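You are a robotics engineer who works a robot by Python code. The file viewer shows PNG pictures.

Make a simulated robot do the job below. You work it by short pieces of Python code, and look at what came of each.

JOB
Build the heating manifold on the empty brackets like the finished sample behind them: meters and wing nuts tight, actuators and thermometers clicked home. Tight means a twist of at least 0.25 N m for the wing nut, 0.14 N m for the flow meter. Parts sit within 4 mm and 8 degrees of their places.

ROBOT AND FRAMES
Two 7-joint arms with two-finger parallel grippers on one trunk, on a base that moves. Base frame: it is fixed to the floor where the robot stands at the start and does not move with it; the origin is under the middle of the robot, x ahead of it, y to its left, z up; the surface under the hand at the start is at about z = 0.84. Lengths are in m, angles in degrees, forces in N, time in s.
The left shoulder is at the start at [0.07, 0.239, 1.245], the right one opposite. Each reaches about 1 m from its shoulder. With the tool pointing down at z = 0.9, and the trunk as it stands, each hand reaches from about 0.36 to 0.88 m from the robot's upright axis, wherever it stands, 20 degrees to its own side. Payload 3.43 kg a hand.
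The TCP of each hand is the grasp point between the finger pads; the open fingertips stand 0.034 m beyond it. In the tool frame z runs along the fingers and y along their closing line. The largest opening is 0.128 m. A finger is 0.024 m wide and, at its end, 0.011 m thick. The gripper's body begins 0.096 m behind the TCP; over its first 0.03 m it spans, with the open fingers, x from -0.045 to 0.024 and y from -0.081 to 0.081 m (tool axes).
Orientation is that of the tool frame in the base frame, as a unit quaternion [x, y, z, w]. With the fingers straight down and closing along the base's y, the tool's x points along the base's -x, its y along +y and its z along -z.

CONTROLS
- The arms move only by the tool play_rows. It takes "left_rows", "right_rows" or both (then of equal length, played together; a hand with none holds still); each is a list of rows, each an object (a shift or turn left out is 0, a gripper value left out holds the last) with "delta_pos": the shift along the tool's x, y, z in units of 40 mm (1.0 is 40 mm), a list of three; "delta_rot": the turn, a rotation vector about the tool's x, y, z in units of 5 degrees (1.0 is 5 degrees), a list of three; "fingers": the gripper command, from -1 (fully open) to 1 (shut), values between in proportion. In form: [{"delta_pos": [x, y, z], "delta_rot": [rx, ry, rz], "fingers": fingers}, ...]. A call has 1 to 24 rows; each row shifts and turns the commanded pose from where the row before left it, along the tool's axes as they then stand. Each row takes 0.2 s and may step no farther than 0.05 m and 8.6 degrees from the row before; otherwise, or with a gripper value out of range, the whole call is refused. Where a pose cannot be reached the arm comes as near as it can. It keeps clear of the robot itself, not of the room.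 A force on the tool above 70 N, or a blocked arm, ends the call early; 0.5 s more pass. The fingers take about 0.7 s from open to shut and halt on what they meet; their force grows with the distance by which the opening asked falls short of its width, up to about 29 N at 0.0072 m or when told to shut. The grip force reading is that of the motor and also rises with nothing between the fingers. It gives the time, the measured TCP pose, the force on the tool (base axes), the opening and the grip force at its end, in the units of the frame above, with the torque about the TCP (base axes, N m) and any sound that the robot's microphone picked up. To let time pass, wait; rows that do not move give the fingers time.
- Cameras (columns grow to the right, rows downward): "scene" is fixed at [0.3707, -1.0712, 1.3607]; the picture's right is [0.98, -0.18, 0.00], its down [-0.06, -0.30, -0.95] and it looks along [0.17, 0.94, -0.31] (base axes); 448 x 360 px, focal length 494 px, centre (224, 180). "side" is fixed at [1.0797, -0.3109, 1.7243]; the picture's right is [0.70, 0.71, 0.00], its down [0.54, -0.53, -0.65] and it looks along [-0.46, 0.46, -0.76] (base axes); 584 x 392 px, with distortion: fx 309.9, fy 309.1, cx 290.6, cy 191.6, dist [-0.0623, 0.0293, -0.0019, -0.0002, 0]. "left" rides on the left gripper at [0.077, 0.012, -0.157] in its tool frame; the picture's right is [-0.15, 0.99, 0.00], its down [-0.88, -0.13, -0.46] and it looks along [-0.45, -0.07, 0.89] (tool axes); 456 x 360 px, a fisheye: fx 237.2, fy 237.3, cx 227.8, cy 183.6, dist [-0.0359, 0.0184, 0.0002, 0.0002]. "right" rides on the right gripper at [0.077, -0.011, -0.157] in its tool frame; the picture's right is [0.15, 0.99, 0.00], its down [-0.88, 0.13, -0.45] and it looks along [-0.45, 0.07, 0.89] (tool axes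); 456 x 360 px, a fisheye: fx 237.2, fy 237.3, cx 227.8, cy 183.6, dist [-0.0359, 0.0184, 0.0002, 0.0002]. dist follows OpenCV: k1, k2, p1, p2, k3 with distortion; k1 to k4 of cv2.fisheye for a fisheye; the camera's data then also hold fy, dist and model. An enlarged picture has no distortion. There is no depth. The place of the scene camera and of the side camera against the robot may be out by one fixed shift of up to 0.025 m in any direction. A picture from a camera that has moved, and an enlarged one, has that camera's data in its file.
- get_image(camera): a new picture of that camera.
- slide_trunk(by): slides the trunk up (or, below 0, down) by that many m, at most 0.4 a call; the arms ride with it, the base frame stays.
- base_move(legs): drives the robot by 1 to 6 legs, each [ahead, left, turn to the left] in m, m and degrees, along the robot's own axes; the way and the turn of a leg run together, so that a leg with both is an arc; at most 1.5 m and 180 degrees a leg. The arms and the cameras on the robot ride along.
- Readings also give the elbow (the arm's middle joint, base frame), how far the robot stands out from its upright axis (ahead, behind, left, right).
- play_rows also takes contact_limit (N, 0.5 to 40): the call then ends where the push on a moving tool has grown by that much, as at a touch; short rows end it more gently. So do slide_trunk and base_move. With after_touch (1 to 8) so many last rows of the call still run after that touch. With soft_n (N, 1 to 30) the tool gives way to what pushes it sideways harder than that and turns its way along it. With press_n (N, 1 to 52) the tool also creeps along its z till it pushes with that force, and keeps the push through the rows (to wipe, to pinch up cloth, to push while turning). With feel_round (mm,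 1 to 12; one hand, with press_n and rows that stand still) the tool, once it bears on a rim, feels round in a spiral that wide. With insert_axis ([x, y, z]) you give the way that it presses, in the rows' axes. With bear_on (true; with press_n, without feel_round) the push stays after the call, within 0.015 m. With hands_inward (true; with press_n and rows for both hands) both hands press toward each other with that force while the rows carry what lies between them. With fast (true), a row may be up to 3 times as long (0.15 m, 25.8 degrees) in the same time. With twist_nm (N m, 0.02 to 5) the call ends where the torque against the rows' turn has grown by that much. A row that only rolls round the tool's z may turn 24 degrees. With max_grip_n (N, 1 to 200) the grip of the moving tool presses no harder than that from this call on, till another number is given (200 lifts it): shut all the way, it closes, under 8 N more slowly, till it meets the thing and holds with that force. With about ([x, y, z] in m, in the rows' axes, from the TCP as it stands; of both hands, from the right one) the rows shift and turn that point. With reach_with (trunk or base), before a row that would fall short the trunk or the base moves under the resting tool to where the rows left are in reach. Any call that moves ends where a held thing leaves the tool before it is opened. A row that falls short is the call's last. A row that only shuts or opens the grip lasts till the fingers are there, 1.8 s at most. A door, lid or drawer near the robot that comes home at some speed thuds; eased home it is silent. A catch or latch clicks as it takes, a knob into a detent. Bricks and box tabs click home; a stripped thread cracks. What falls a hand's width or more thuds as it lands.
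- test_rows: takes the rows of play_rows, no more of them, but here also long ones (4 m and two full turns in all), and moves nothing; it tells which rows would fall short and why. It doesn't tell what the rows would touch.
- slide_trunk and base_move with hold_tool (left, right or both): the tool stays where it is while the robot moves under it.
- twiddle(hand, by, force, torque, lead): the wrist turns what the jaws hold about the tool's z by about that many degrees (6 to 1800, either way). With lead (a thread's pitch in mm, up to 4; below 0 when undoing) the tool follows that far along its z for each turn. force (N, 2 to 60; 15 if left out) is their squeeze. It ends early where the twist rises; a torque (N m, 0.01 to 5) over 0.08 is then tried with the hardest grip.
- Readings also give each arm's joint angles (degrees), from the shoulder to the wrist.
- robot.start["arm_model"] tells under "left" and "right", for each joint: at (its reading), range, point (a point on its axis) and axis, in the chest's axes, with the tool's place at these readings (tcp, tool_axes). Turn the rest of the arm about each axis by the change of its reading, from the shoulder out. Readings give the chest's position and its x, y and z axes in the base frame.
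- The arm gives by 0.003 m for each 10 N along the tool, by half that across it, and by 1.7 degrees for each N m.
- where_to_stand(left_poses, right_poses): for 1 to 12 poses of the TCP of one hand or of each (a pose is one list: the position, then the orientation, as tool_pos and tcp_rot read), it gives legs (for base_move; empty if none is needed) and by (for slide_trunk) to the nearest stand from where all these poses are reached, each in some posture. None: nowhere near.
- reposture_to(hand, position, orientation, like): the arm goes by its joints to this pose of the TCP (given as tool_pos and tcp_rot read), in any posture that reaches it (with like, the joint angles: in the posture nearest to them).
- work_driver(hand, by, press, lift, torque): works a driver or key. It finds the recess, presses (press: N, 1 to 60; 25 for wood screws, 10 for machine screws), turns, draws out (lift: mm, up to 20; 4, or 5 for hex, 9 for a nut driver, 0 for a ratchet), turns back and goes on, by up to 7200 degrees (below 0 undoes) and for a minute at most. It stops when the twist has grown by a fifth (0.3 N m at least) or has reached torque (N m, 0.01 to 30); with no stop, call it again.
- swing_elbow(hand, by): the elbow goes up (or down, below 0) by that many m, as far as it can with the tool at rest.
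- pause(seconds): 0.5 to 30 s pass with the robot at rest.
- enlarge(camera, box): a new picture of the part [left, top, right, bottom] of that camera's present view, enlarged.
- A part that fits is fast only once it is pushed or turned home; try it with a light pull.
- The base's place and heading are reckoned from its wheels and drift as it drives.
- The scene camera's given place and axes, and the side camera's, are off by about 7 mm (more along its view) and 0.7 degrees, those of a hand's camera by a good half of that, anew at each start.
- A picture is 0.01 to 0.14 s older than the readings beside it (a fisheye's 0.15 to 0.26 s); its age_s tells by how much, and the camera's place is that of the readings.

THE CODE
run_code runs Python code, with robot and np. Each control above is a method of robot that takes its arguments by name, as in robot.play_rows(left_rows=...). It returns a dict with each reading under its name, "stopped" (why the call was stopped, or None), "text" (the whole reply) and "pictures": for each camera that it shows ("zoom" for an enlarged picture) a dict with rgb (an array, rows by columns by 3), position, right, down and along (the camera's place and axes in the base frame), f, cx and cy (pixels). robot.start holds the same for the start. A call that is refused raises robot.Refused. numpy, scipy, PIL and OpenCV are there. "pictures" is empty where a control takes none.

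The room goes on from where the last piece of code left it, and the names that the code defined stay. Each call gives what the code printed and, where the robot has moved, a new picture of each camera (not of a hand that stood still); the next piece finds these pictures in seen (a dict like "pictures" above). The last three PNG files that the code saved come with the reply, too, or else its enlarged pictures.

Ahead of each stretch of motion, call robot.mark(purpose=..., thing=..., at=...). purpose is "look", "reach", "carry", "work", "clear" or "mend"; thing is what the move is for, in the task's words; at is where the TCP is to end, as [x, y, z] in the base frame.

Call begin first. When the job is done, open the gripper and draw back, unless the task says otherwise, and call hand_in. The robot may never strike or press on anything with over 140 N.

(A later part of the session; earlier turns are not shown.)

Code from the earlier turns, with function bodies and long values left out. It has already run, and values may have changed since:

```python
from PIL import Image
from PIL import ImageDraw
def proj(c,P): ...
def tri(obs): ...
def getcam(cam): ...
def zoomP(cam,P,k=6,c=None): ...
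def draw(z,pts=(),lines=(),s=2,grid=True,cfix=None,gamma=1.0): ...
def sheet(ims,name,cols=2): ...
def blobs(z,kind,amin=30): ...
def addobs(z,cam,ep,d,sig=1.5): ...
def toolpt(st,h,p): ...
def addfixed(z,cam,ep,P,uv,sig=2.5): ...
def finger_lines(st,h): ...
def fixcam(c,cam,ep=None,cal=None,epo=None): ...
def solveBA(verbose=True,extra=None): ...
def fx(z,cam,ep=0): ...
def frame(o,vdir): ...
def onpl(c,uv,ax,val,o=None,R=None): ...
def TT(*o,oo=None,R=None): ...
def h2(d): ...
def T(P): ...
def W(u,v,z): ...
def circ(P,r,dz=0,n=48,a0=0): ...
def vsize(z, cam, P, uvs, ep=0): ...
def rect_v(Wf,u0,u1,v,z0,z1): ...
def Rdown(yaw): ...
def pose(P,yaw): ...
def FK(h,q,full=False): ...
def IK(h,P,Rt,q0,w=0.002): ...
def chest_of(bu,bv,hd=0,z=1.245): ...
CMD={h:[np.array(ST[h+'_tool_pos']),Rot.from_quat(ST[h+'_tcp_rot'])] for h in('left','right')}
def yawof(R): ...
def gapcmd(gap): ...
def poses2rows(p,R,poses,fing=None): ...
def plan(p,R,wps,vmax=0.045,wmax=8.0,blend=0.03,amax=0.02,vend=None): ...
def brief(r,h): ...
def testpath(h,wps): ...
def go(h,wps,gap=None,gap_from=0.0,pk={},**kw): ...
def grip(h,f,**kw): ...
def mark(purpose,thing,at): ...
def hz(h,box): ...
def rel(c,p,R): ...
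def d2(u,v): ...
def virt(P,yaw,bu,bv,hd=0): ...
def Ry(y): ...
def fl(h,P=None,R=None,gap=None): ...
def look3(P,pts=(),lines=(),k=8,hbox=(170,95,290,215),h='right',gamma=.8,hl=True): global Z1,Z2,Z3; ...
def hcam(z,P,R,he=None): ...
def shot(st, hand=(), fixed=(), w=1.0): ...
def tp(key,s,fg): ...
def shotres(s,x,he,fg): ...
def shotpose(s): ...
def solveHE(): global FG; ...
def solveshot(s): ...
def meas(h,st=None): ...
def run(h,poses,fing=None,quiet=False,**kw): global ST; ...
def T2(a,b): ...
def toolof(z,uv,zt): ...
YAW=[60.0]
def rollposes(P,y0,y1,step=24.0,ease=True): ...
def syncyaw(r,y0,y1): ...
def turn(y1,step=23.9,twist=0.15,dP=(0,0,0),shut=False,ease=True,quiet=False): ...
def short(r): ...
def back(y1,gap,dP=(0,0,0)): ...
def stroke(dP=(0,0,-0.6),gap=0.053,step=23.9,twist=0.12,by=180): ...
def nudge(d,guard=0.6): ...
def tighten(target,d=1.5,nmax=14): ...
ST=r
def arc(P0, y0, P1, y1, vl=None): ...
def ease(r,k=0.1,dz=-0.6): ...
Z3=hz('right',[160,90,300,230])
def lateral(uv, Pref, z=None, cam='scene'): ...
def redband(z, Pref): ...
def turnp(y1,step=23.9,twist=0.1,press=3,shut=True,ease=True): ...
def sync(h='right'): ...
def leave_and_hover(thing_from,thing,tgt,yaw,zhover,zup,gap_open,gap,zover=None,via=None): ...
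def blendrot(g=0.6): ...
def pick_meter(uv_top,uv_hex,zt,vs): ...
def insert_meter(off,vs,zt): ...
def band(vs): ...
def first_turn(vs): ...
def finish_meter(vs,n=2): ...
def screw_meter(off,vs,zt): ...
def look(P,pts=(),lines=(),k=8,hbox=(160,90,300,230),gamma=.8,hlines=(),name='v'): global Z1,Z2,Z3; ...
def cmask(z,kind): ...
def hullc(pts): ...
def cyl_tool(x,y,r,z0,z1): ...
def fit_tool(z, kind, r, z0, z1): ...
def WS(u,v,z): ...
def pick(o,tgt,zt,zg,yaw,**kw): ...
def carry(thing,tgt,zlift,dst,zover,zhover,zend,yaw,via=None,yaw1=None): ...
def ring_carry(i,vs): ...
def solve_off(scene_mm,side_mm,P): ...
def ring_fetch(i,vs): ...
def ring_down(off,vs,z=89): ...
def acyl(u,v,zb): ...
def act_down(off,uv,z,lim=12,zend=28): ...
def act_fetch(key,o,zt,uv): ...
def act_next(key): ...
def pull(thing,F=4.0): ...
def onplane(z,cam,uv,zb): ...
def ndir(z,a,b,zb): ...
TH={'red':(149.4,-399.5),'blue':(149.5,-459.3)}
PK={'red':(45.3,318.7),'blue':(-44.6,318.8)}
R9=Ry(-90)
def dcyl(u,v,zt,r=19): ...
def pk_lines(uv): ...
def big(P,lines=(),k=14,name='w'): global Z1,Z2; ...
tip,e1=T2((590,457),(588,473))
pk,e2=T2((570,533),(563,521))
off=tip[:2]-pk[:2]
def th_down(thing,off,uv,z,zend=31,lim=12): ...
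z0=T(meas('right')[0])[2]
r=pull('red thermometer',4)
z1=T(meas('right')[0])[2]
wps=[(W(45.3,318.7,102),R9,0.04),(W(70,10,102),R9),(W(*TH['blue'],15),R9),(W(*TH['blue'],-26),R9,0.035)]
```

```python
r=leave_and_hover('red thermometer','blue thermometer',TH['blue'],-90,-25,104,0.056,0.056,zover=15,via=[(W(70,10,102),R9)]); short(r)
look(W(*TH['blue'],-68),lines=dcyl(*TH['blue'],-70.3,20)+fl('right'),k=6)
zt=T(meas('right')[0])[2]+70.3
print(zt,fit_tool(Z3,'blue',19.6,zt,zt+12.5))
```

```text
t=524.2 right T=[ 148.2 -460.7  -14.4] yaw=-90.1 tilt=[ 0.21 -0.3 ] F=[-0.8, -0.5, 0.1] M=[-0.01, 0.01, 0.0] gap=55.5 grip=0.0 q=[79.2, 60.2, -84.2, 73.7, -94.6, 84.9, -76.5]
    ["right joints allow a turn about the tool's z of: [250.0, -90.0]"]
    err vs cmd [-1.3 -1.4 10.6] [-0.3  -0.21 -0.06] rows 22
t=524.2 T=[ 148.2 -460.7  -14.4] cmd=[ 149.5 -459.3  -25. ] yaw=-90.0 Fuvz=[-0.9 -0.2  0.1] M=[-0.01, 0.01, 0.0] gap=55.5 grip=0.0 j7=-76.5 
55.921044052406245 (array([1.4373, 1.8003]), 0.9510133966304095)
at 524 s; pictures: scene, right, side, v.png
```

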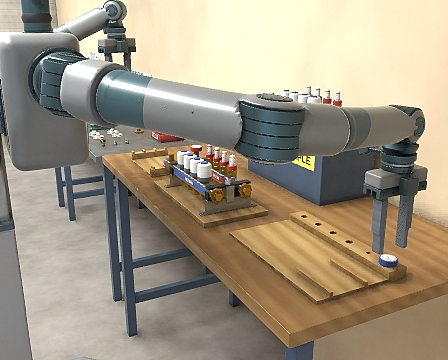

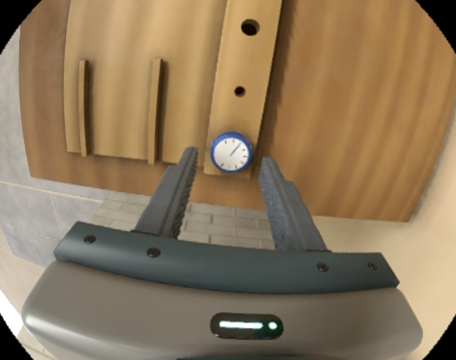

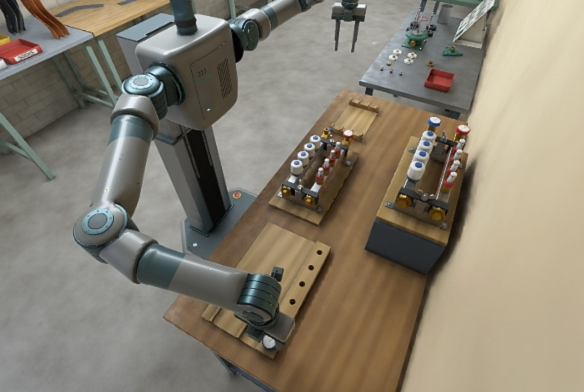

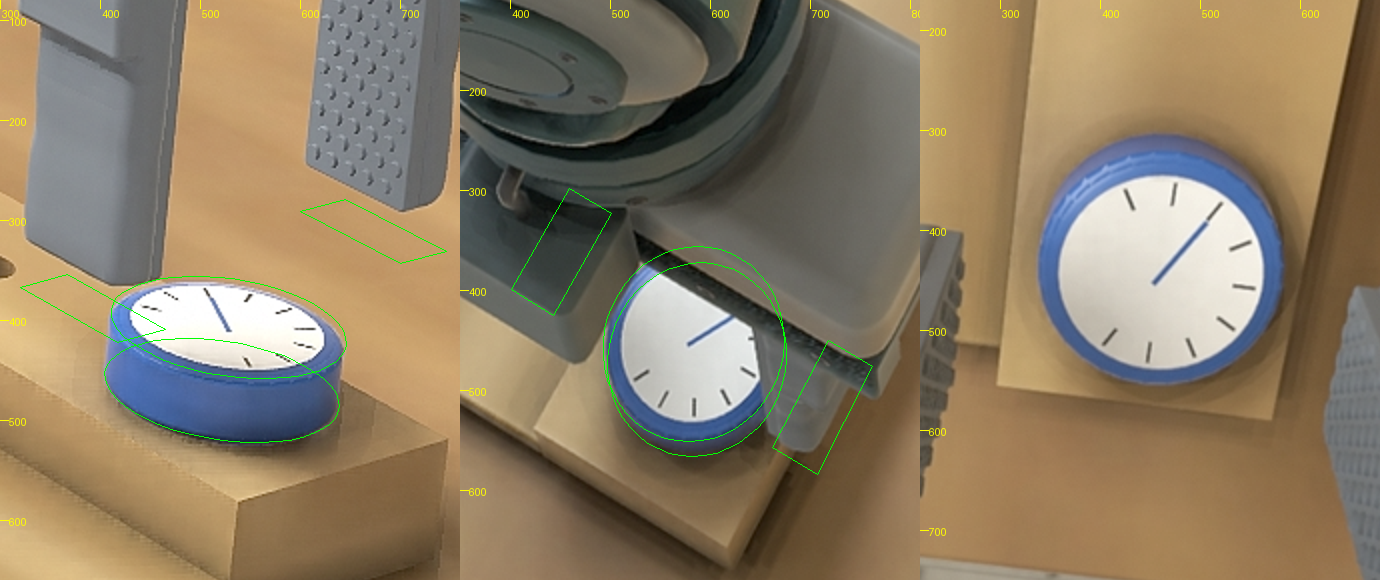

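```python
print([l for l in ST['text'].split('\n') if 'short' in l or 'trunk' in l])
r=pick((1.9,1.8),TH['blue'],-14.7,-47.5,-90,contact_limit=14)
look(W(*TH['blue'],-68),lines=dcyl(*TH['blue'],-70.3,20)+fl('right'),k=6)
```

```text
['trunk travel left (down, up): [-0.722, 0.218]']
t=526.5 T=[ 149.1 -458.7  -46.6] cmd=[ 149.5 -459.3  -47.5] yaw=-90.0 Fuvz=[-1.1  0.5 -0.3] M=[0.0, 0.04, -0.04] gap=38.7 grip=28.7 j7=-76.9
at 527 s; pictures: scene, right, side, v.png
```

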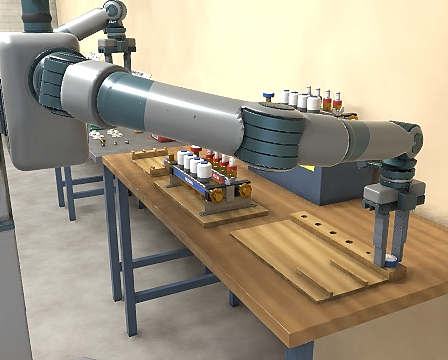

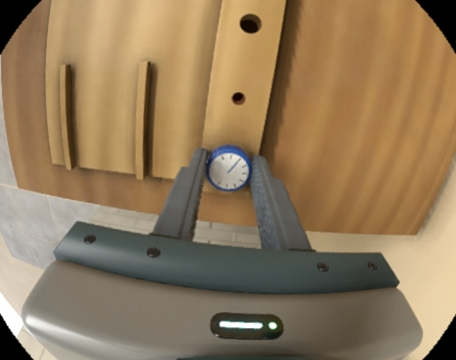

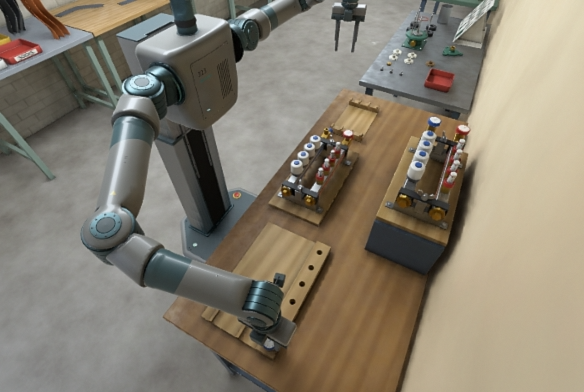

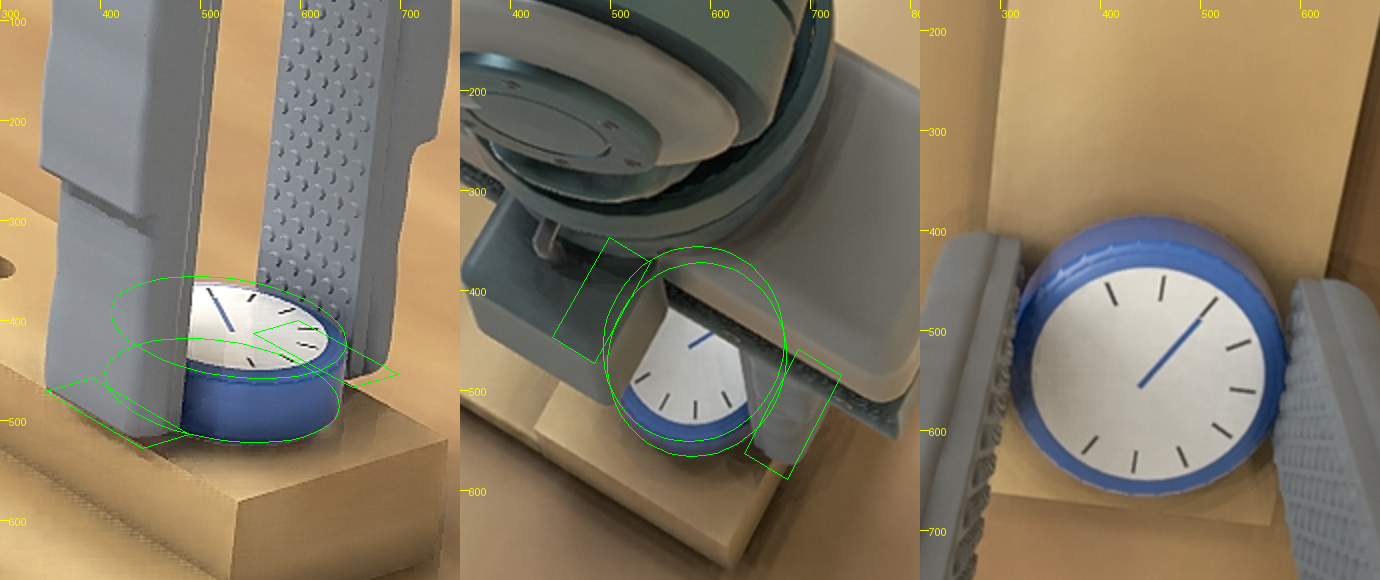

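```python
via=[(W(20,-20,128),R9)]
wps=[(W(*TH['blue'],15),R9,0.04)]+via+[(W(*PK['blue'],122),R9),(W(*PK['blue'],78),R9,0.02)]
n=len(plan(*CMD['right'],wps,blend=0.025,amax=0.02,wmax=8.4,vmax=0.048)); print(n)
assert n<=24
r=carry('blue thermometer',TH['blue'],15,PK['blue'],122,78,38,-90,via=via); short(r)
look(W(*PK['blue'],20),lines=pk_lines(PK['blue']),k=8)
big(W(*PK['blue'],12))
```

```text
23
t=532.4 right T=[-43.7 318.2  74.2] yaw=-90.1 tilt=[ 0.23 -0.46] F=[-0.5, 0.5, 0.6] M=[0.02, -0.03, 0.02] gap=38.7 grip=29.1 q=[90.7, -13.3, -88.2, 87.5, -89.6, 92.0, 10.8]
    ["right joints allow a turn about the tool's z of: [160.0, -180.0]"]
    err vs cmd [ 0.9 -0.6 -3.8] [-0.46 -0.23 -0.06] rows 23
t=532.4 T=[-43.7 318.2  74.2] cmd=[-44.6 318.8  78. ] yaw=-90.0 Fuvz=[-0.3  0.6  0.6] M=[0.02, -0.03, 0.02] gap=38.7 grip=29.1 j7=10.8
at 532 s; pictures: scene, right, side, v.png, w.png
```

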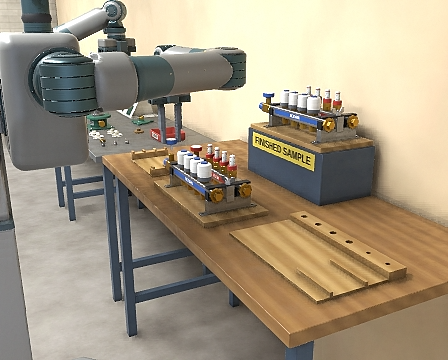

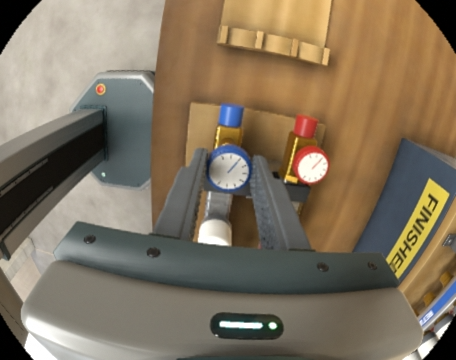

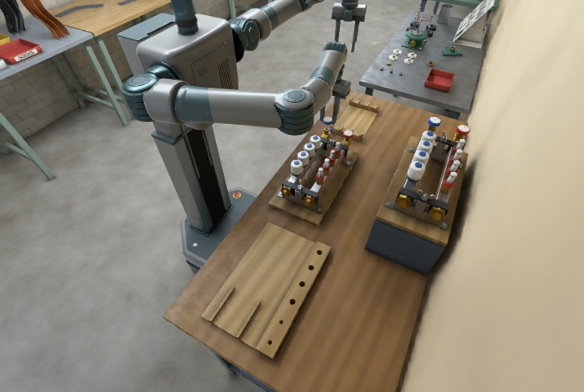

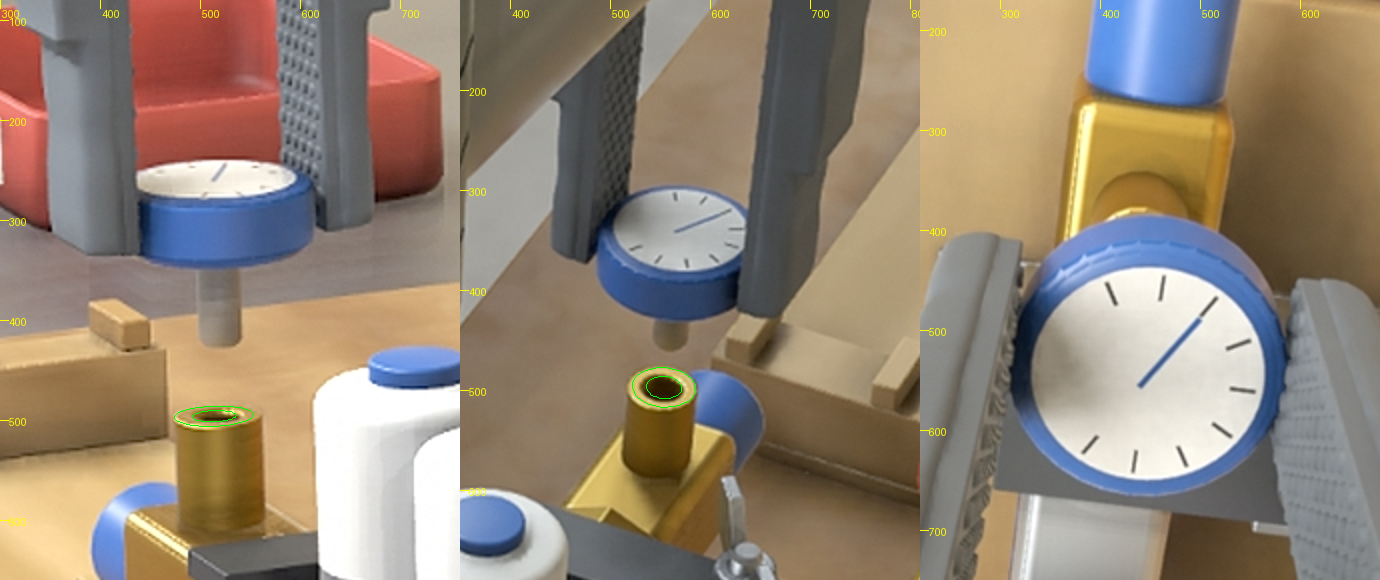

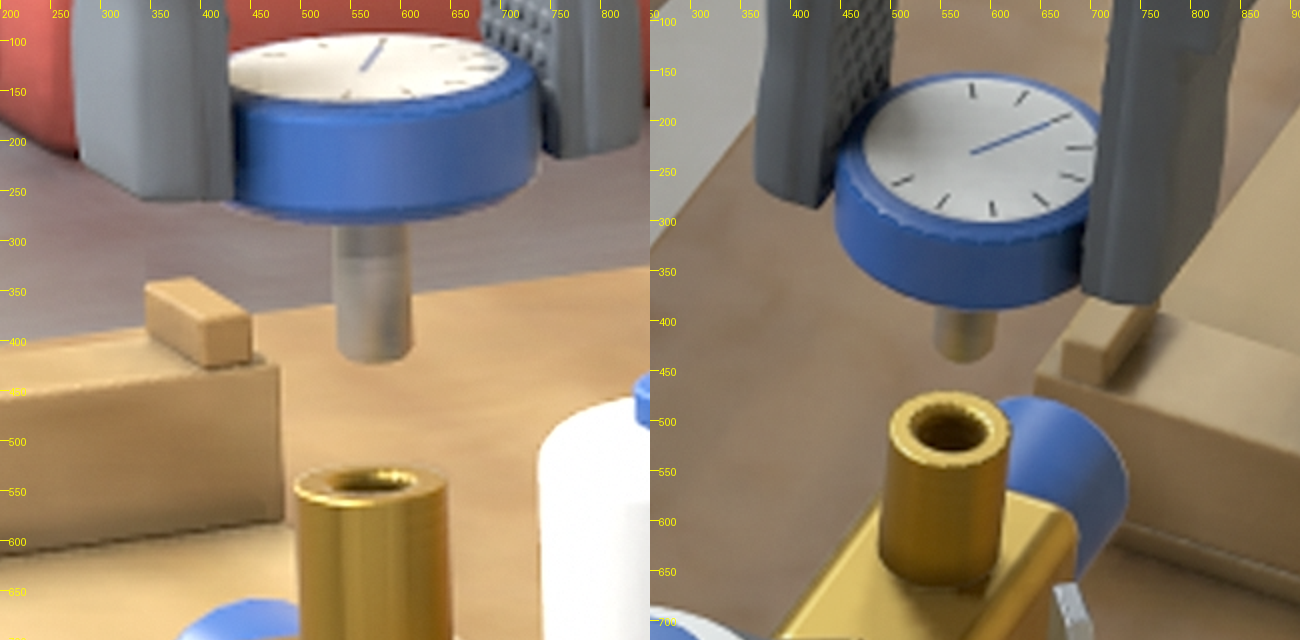

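```python
tip,e1=T2((574.5,413),(574,420)); pk,e2=T2((571.5,543),(560,508)); print(tip,e1,pk,e2)
off=tip[:2]-pk[:2]; print(off)
assert np.abs(off).max()<2
r=th_down('blue thermometer',off,PK['blue'],74.0,zend=32)
if 'snap' in r['text']:
    r=pull('blue thermometer',4.5); look(W(*PK['blue'],10),lines=dcyl(*PK['blue'],14.2,20),k=8)
```

```text
[-43.3 317.4  16.5] [0.4, 0.4] [-44.2 317.5   0.8] [0.2, 0.2]
[ 0.9 -0.1]
t=536.2 T=[-45.  319.   38.4] cmd=[-44.6 318.8  38.4] yaw=-90.0 Fuvz=[-0.1  2.9  0.8] M=[0.07, 0.01, -0.04] gap=38.7 grip=29.2 j7=11.0 ['heard: snap', "stopped in row 15 (right hand): the force on the tool changed by as much as was asked; the commanded pose now lies on the row's line, as far along as the tool got"]
t=537.1 T=[-45.  318.7  38.5] cmd=[-44.6 318.8  41.1] yaw=-90.0 Fuvz=[-0.1  4.8 -6.8] M=[0.19, 0.04, 0.01] gap=38.7 grip=29.0 j7=11.2
at 537 s; pictures: scene, right, side, v.png
```

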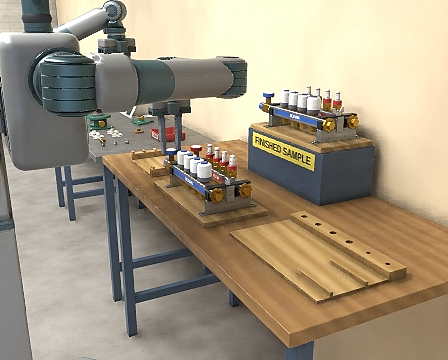

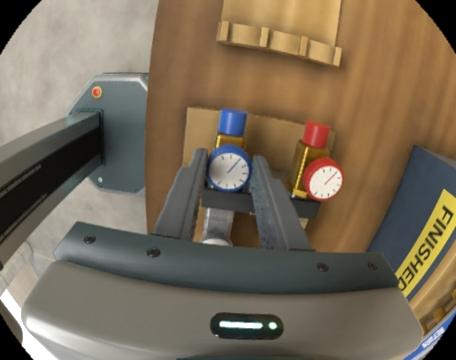

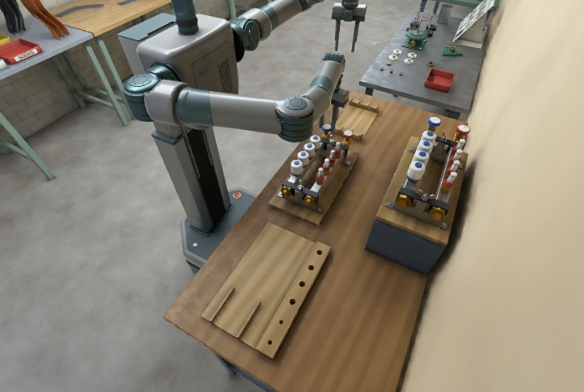

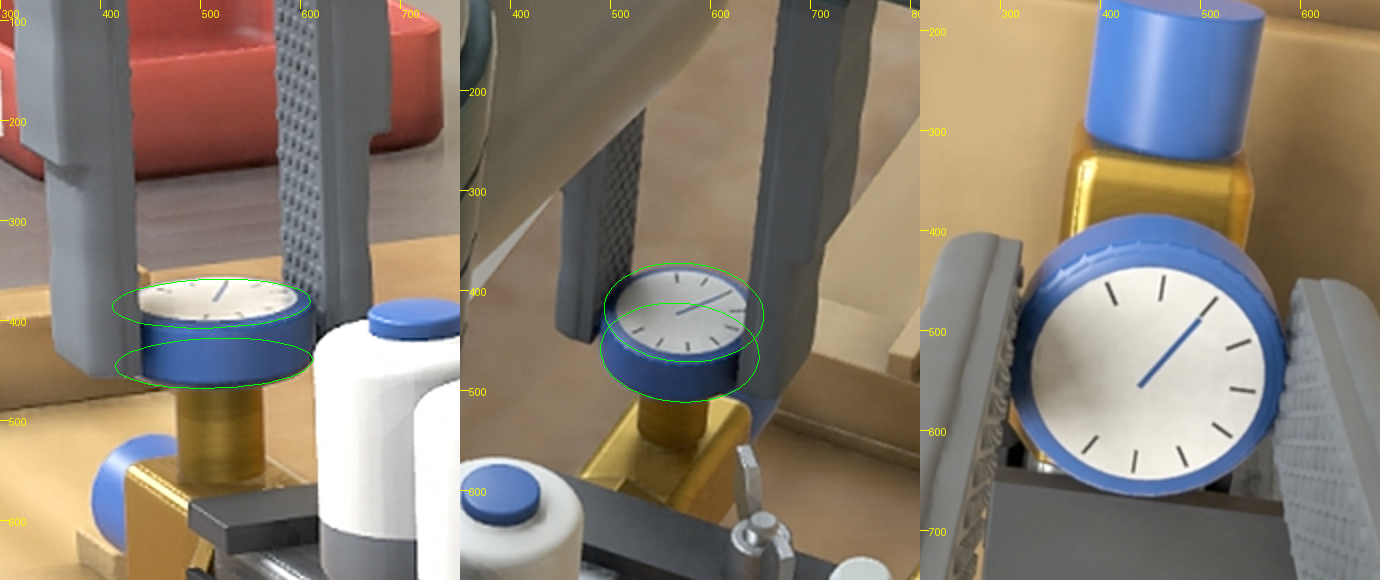

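```python
dst=W(-115,280,200)
mark('clear','blue thermometer',dst)
r=grip('right',gapcmd(0.062),quiet=True); sync(); P0=T(CMD['right'][0])
wps=[(W(P0[0],P0[1],115),Ry(YAW[0]),0.04),(dst,R9)]
t=testpath('right',wps); print(t); assert 'every row' in t
r=go('right',wps,pk=dict(blend=0.025,amax=0.02,wmax=8.4,vmax=0.048)); short(r)
ims=[]
for cam,k in (('scene',3.6),('side',3.6)):
    for F in (W,WS):
        z=zoomP(cam,F(0,150,-15),k=k); im=Image.fromarray(z['rgb']); ims.append(im.resize((int(im.width*1.45),int(im.height*1.45)),Image.LANCZOS))
sheet(ims[:2],'a',cols=2); sheet(ims[2:],'b',cols=2)
```

```text
every row is in reach
t=541.2 right T=[-117.   281.1  203.1] yaw=-90.2 tilt=[ 0.55 -0.41] F=[-0.9, -0.3, 0.4] M=[-0.03, -0.01, 0.01] gap=61.6 grip=0.1 q=[103.8, -10.3, -79.4, 100.0, -75.5, 96.0, 22.4]
    ["right joints allow a turn about the tool's z of: [170.0, -190.0]"]
    err vs cmd [-2.   1.1  3.1] [-0.41 -0.55 -0.22] rows 7
t=541.2 T=[-117.   281.1  203.1] cmd=[-115.  280.  200.] yaw=-90.1 Fuvz=[-0.9 -0.   0.4] M=[-0.03, -0.01, 0.01] gap=61.6 grip=0.1 j7=22.4
at 541 s; pictures: scene, right, side, a.png, b.png
```

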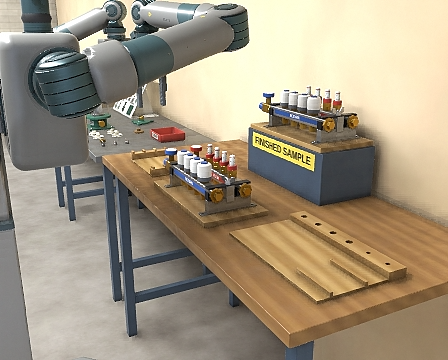

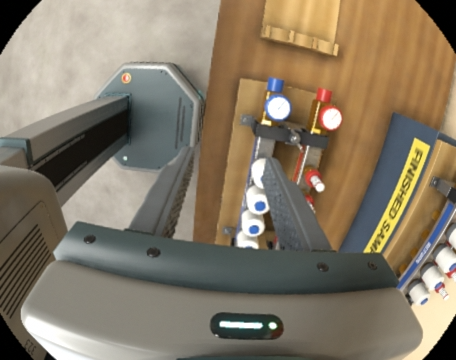

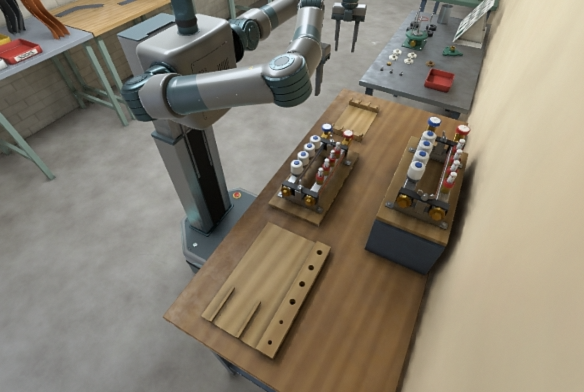

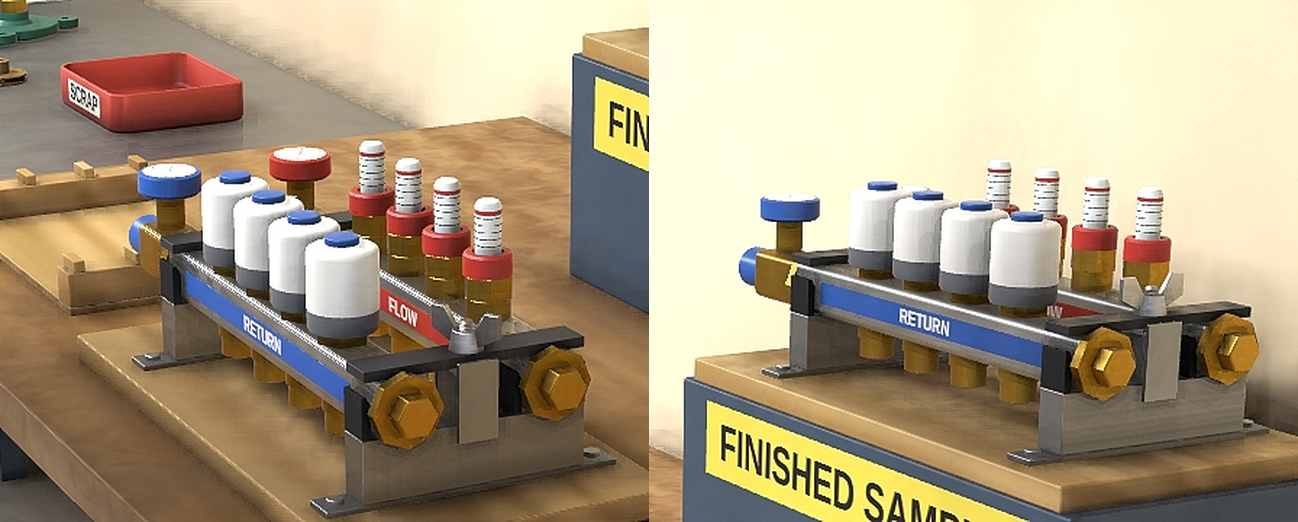

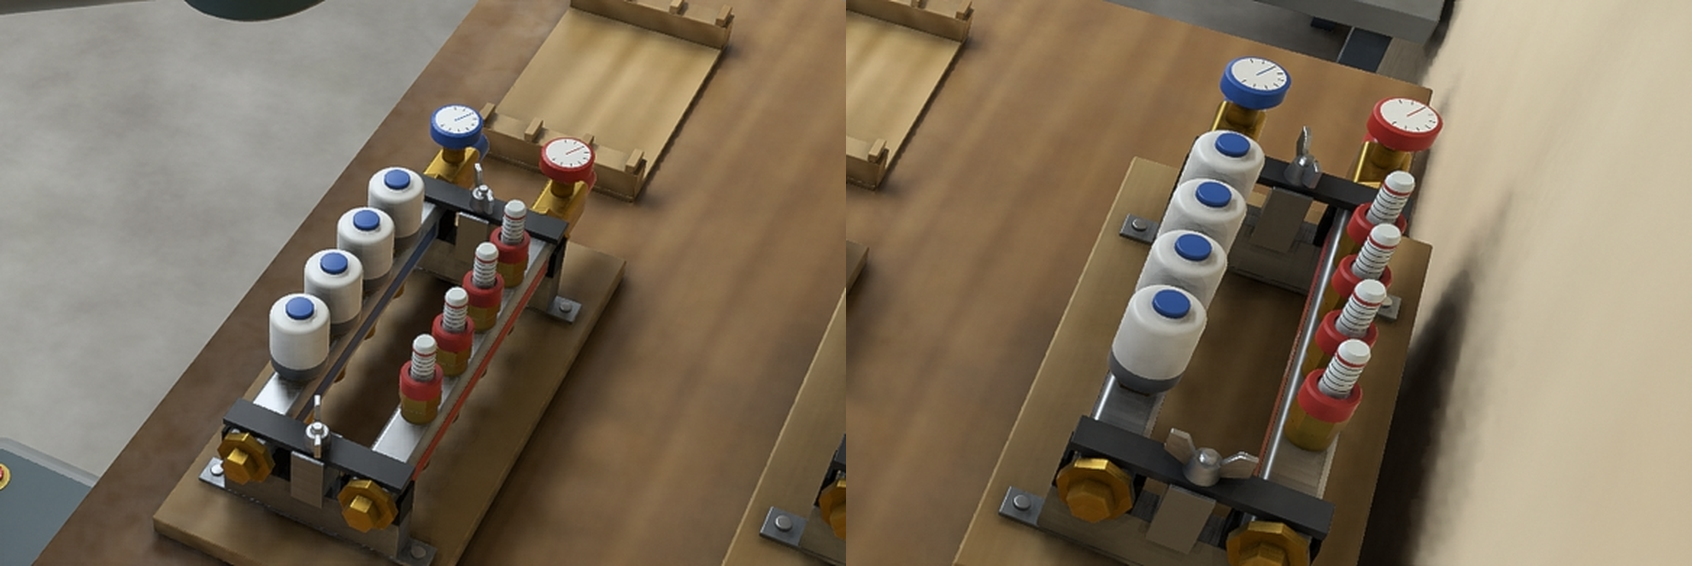

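```python
def model(F):
    L=[]
    for v in (59.1,109,159,209): L+= [circ(F(-44.4,v,37),9.5),circ(F(-44.4,v,-13.5),20)]
    for v in (59.8,109.7,159.7,209.7): L+=[circ(F(45.1,v,46.5),6),circ(F(45.1,v,16.3),13.8),circ(F(45.1,v,3.3),13.8)]
    for u in (45.3,-44.6): L+=[circ(F(u,318.7,14.2),19.5)]
    return L
ims=[]
for F in (W,WS):
    z=zoomP('scene',F(0,150,5),k=4.6); im=draw(z,(),model(F),grid=False,cfix=lambda q:fx(q,'scene'),gamma=.9); ims.append(im)
sheet(ims,'a',cols=2)
zz=zoomP('side',W(0,318.7,14),k=10); im=Image.fromarray(zz['rgb']); im=im.resize((im.width*2,im.height*2),Image.LANCZOS); d=ImageDraw.Draw(im)
c=fx(zz,'side')
for u in (45.3,-44.6):
    for a,col in((60,(0,200,0)),):
        p0=proj(c,W(u,318.7,14.2)); p1=proj(c,W(u+30*np.cos(np.radians(a)),318.7+30*np.sin(np.radians(a)),14.2)); d.line([tuple(2*p0+0.5),tuple(2*p1+0.5)],fill=col)
im.save('b.png')
```

```text
at 541 s; pictures: a.png, b.png
```

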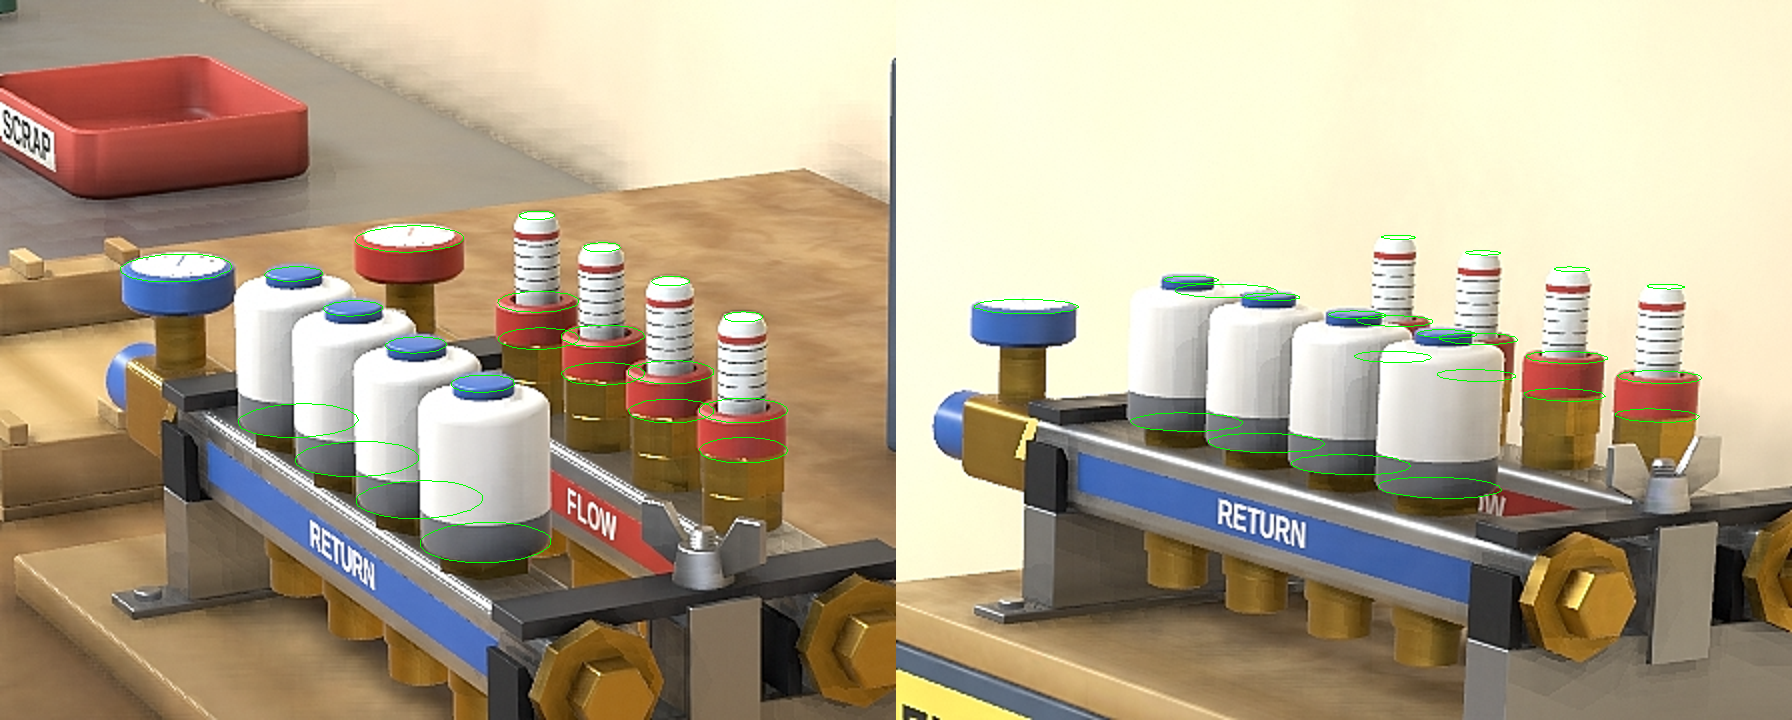

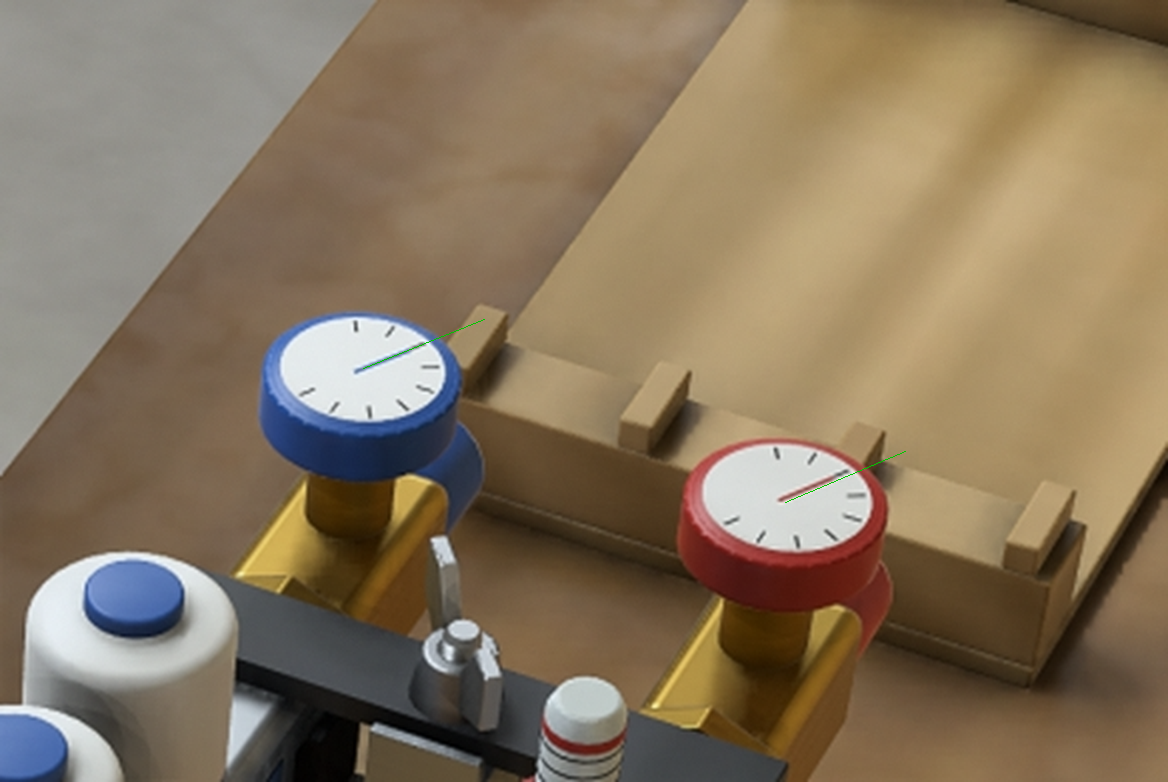

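Request:
hand_in()

```text
Handed in.
```

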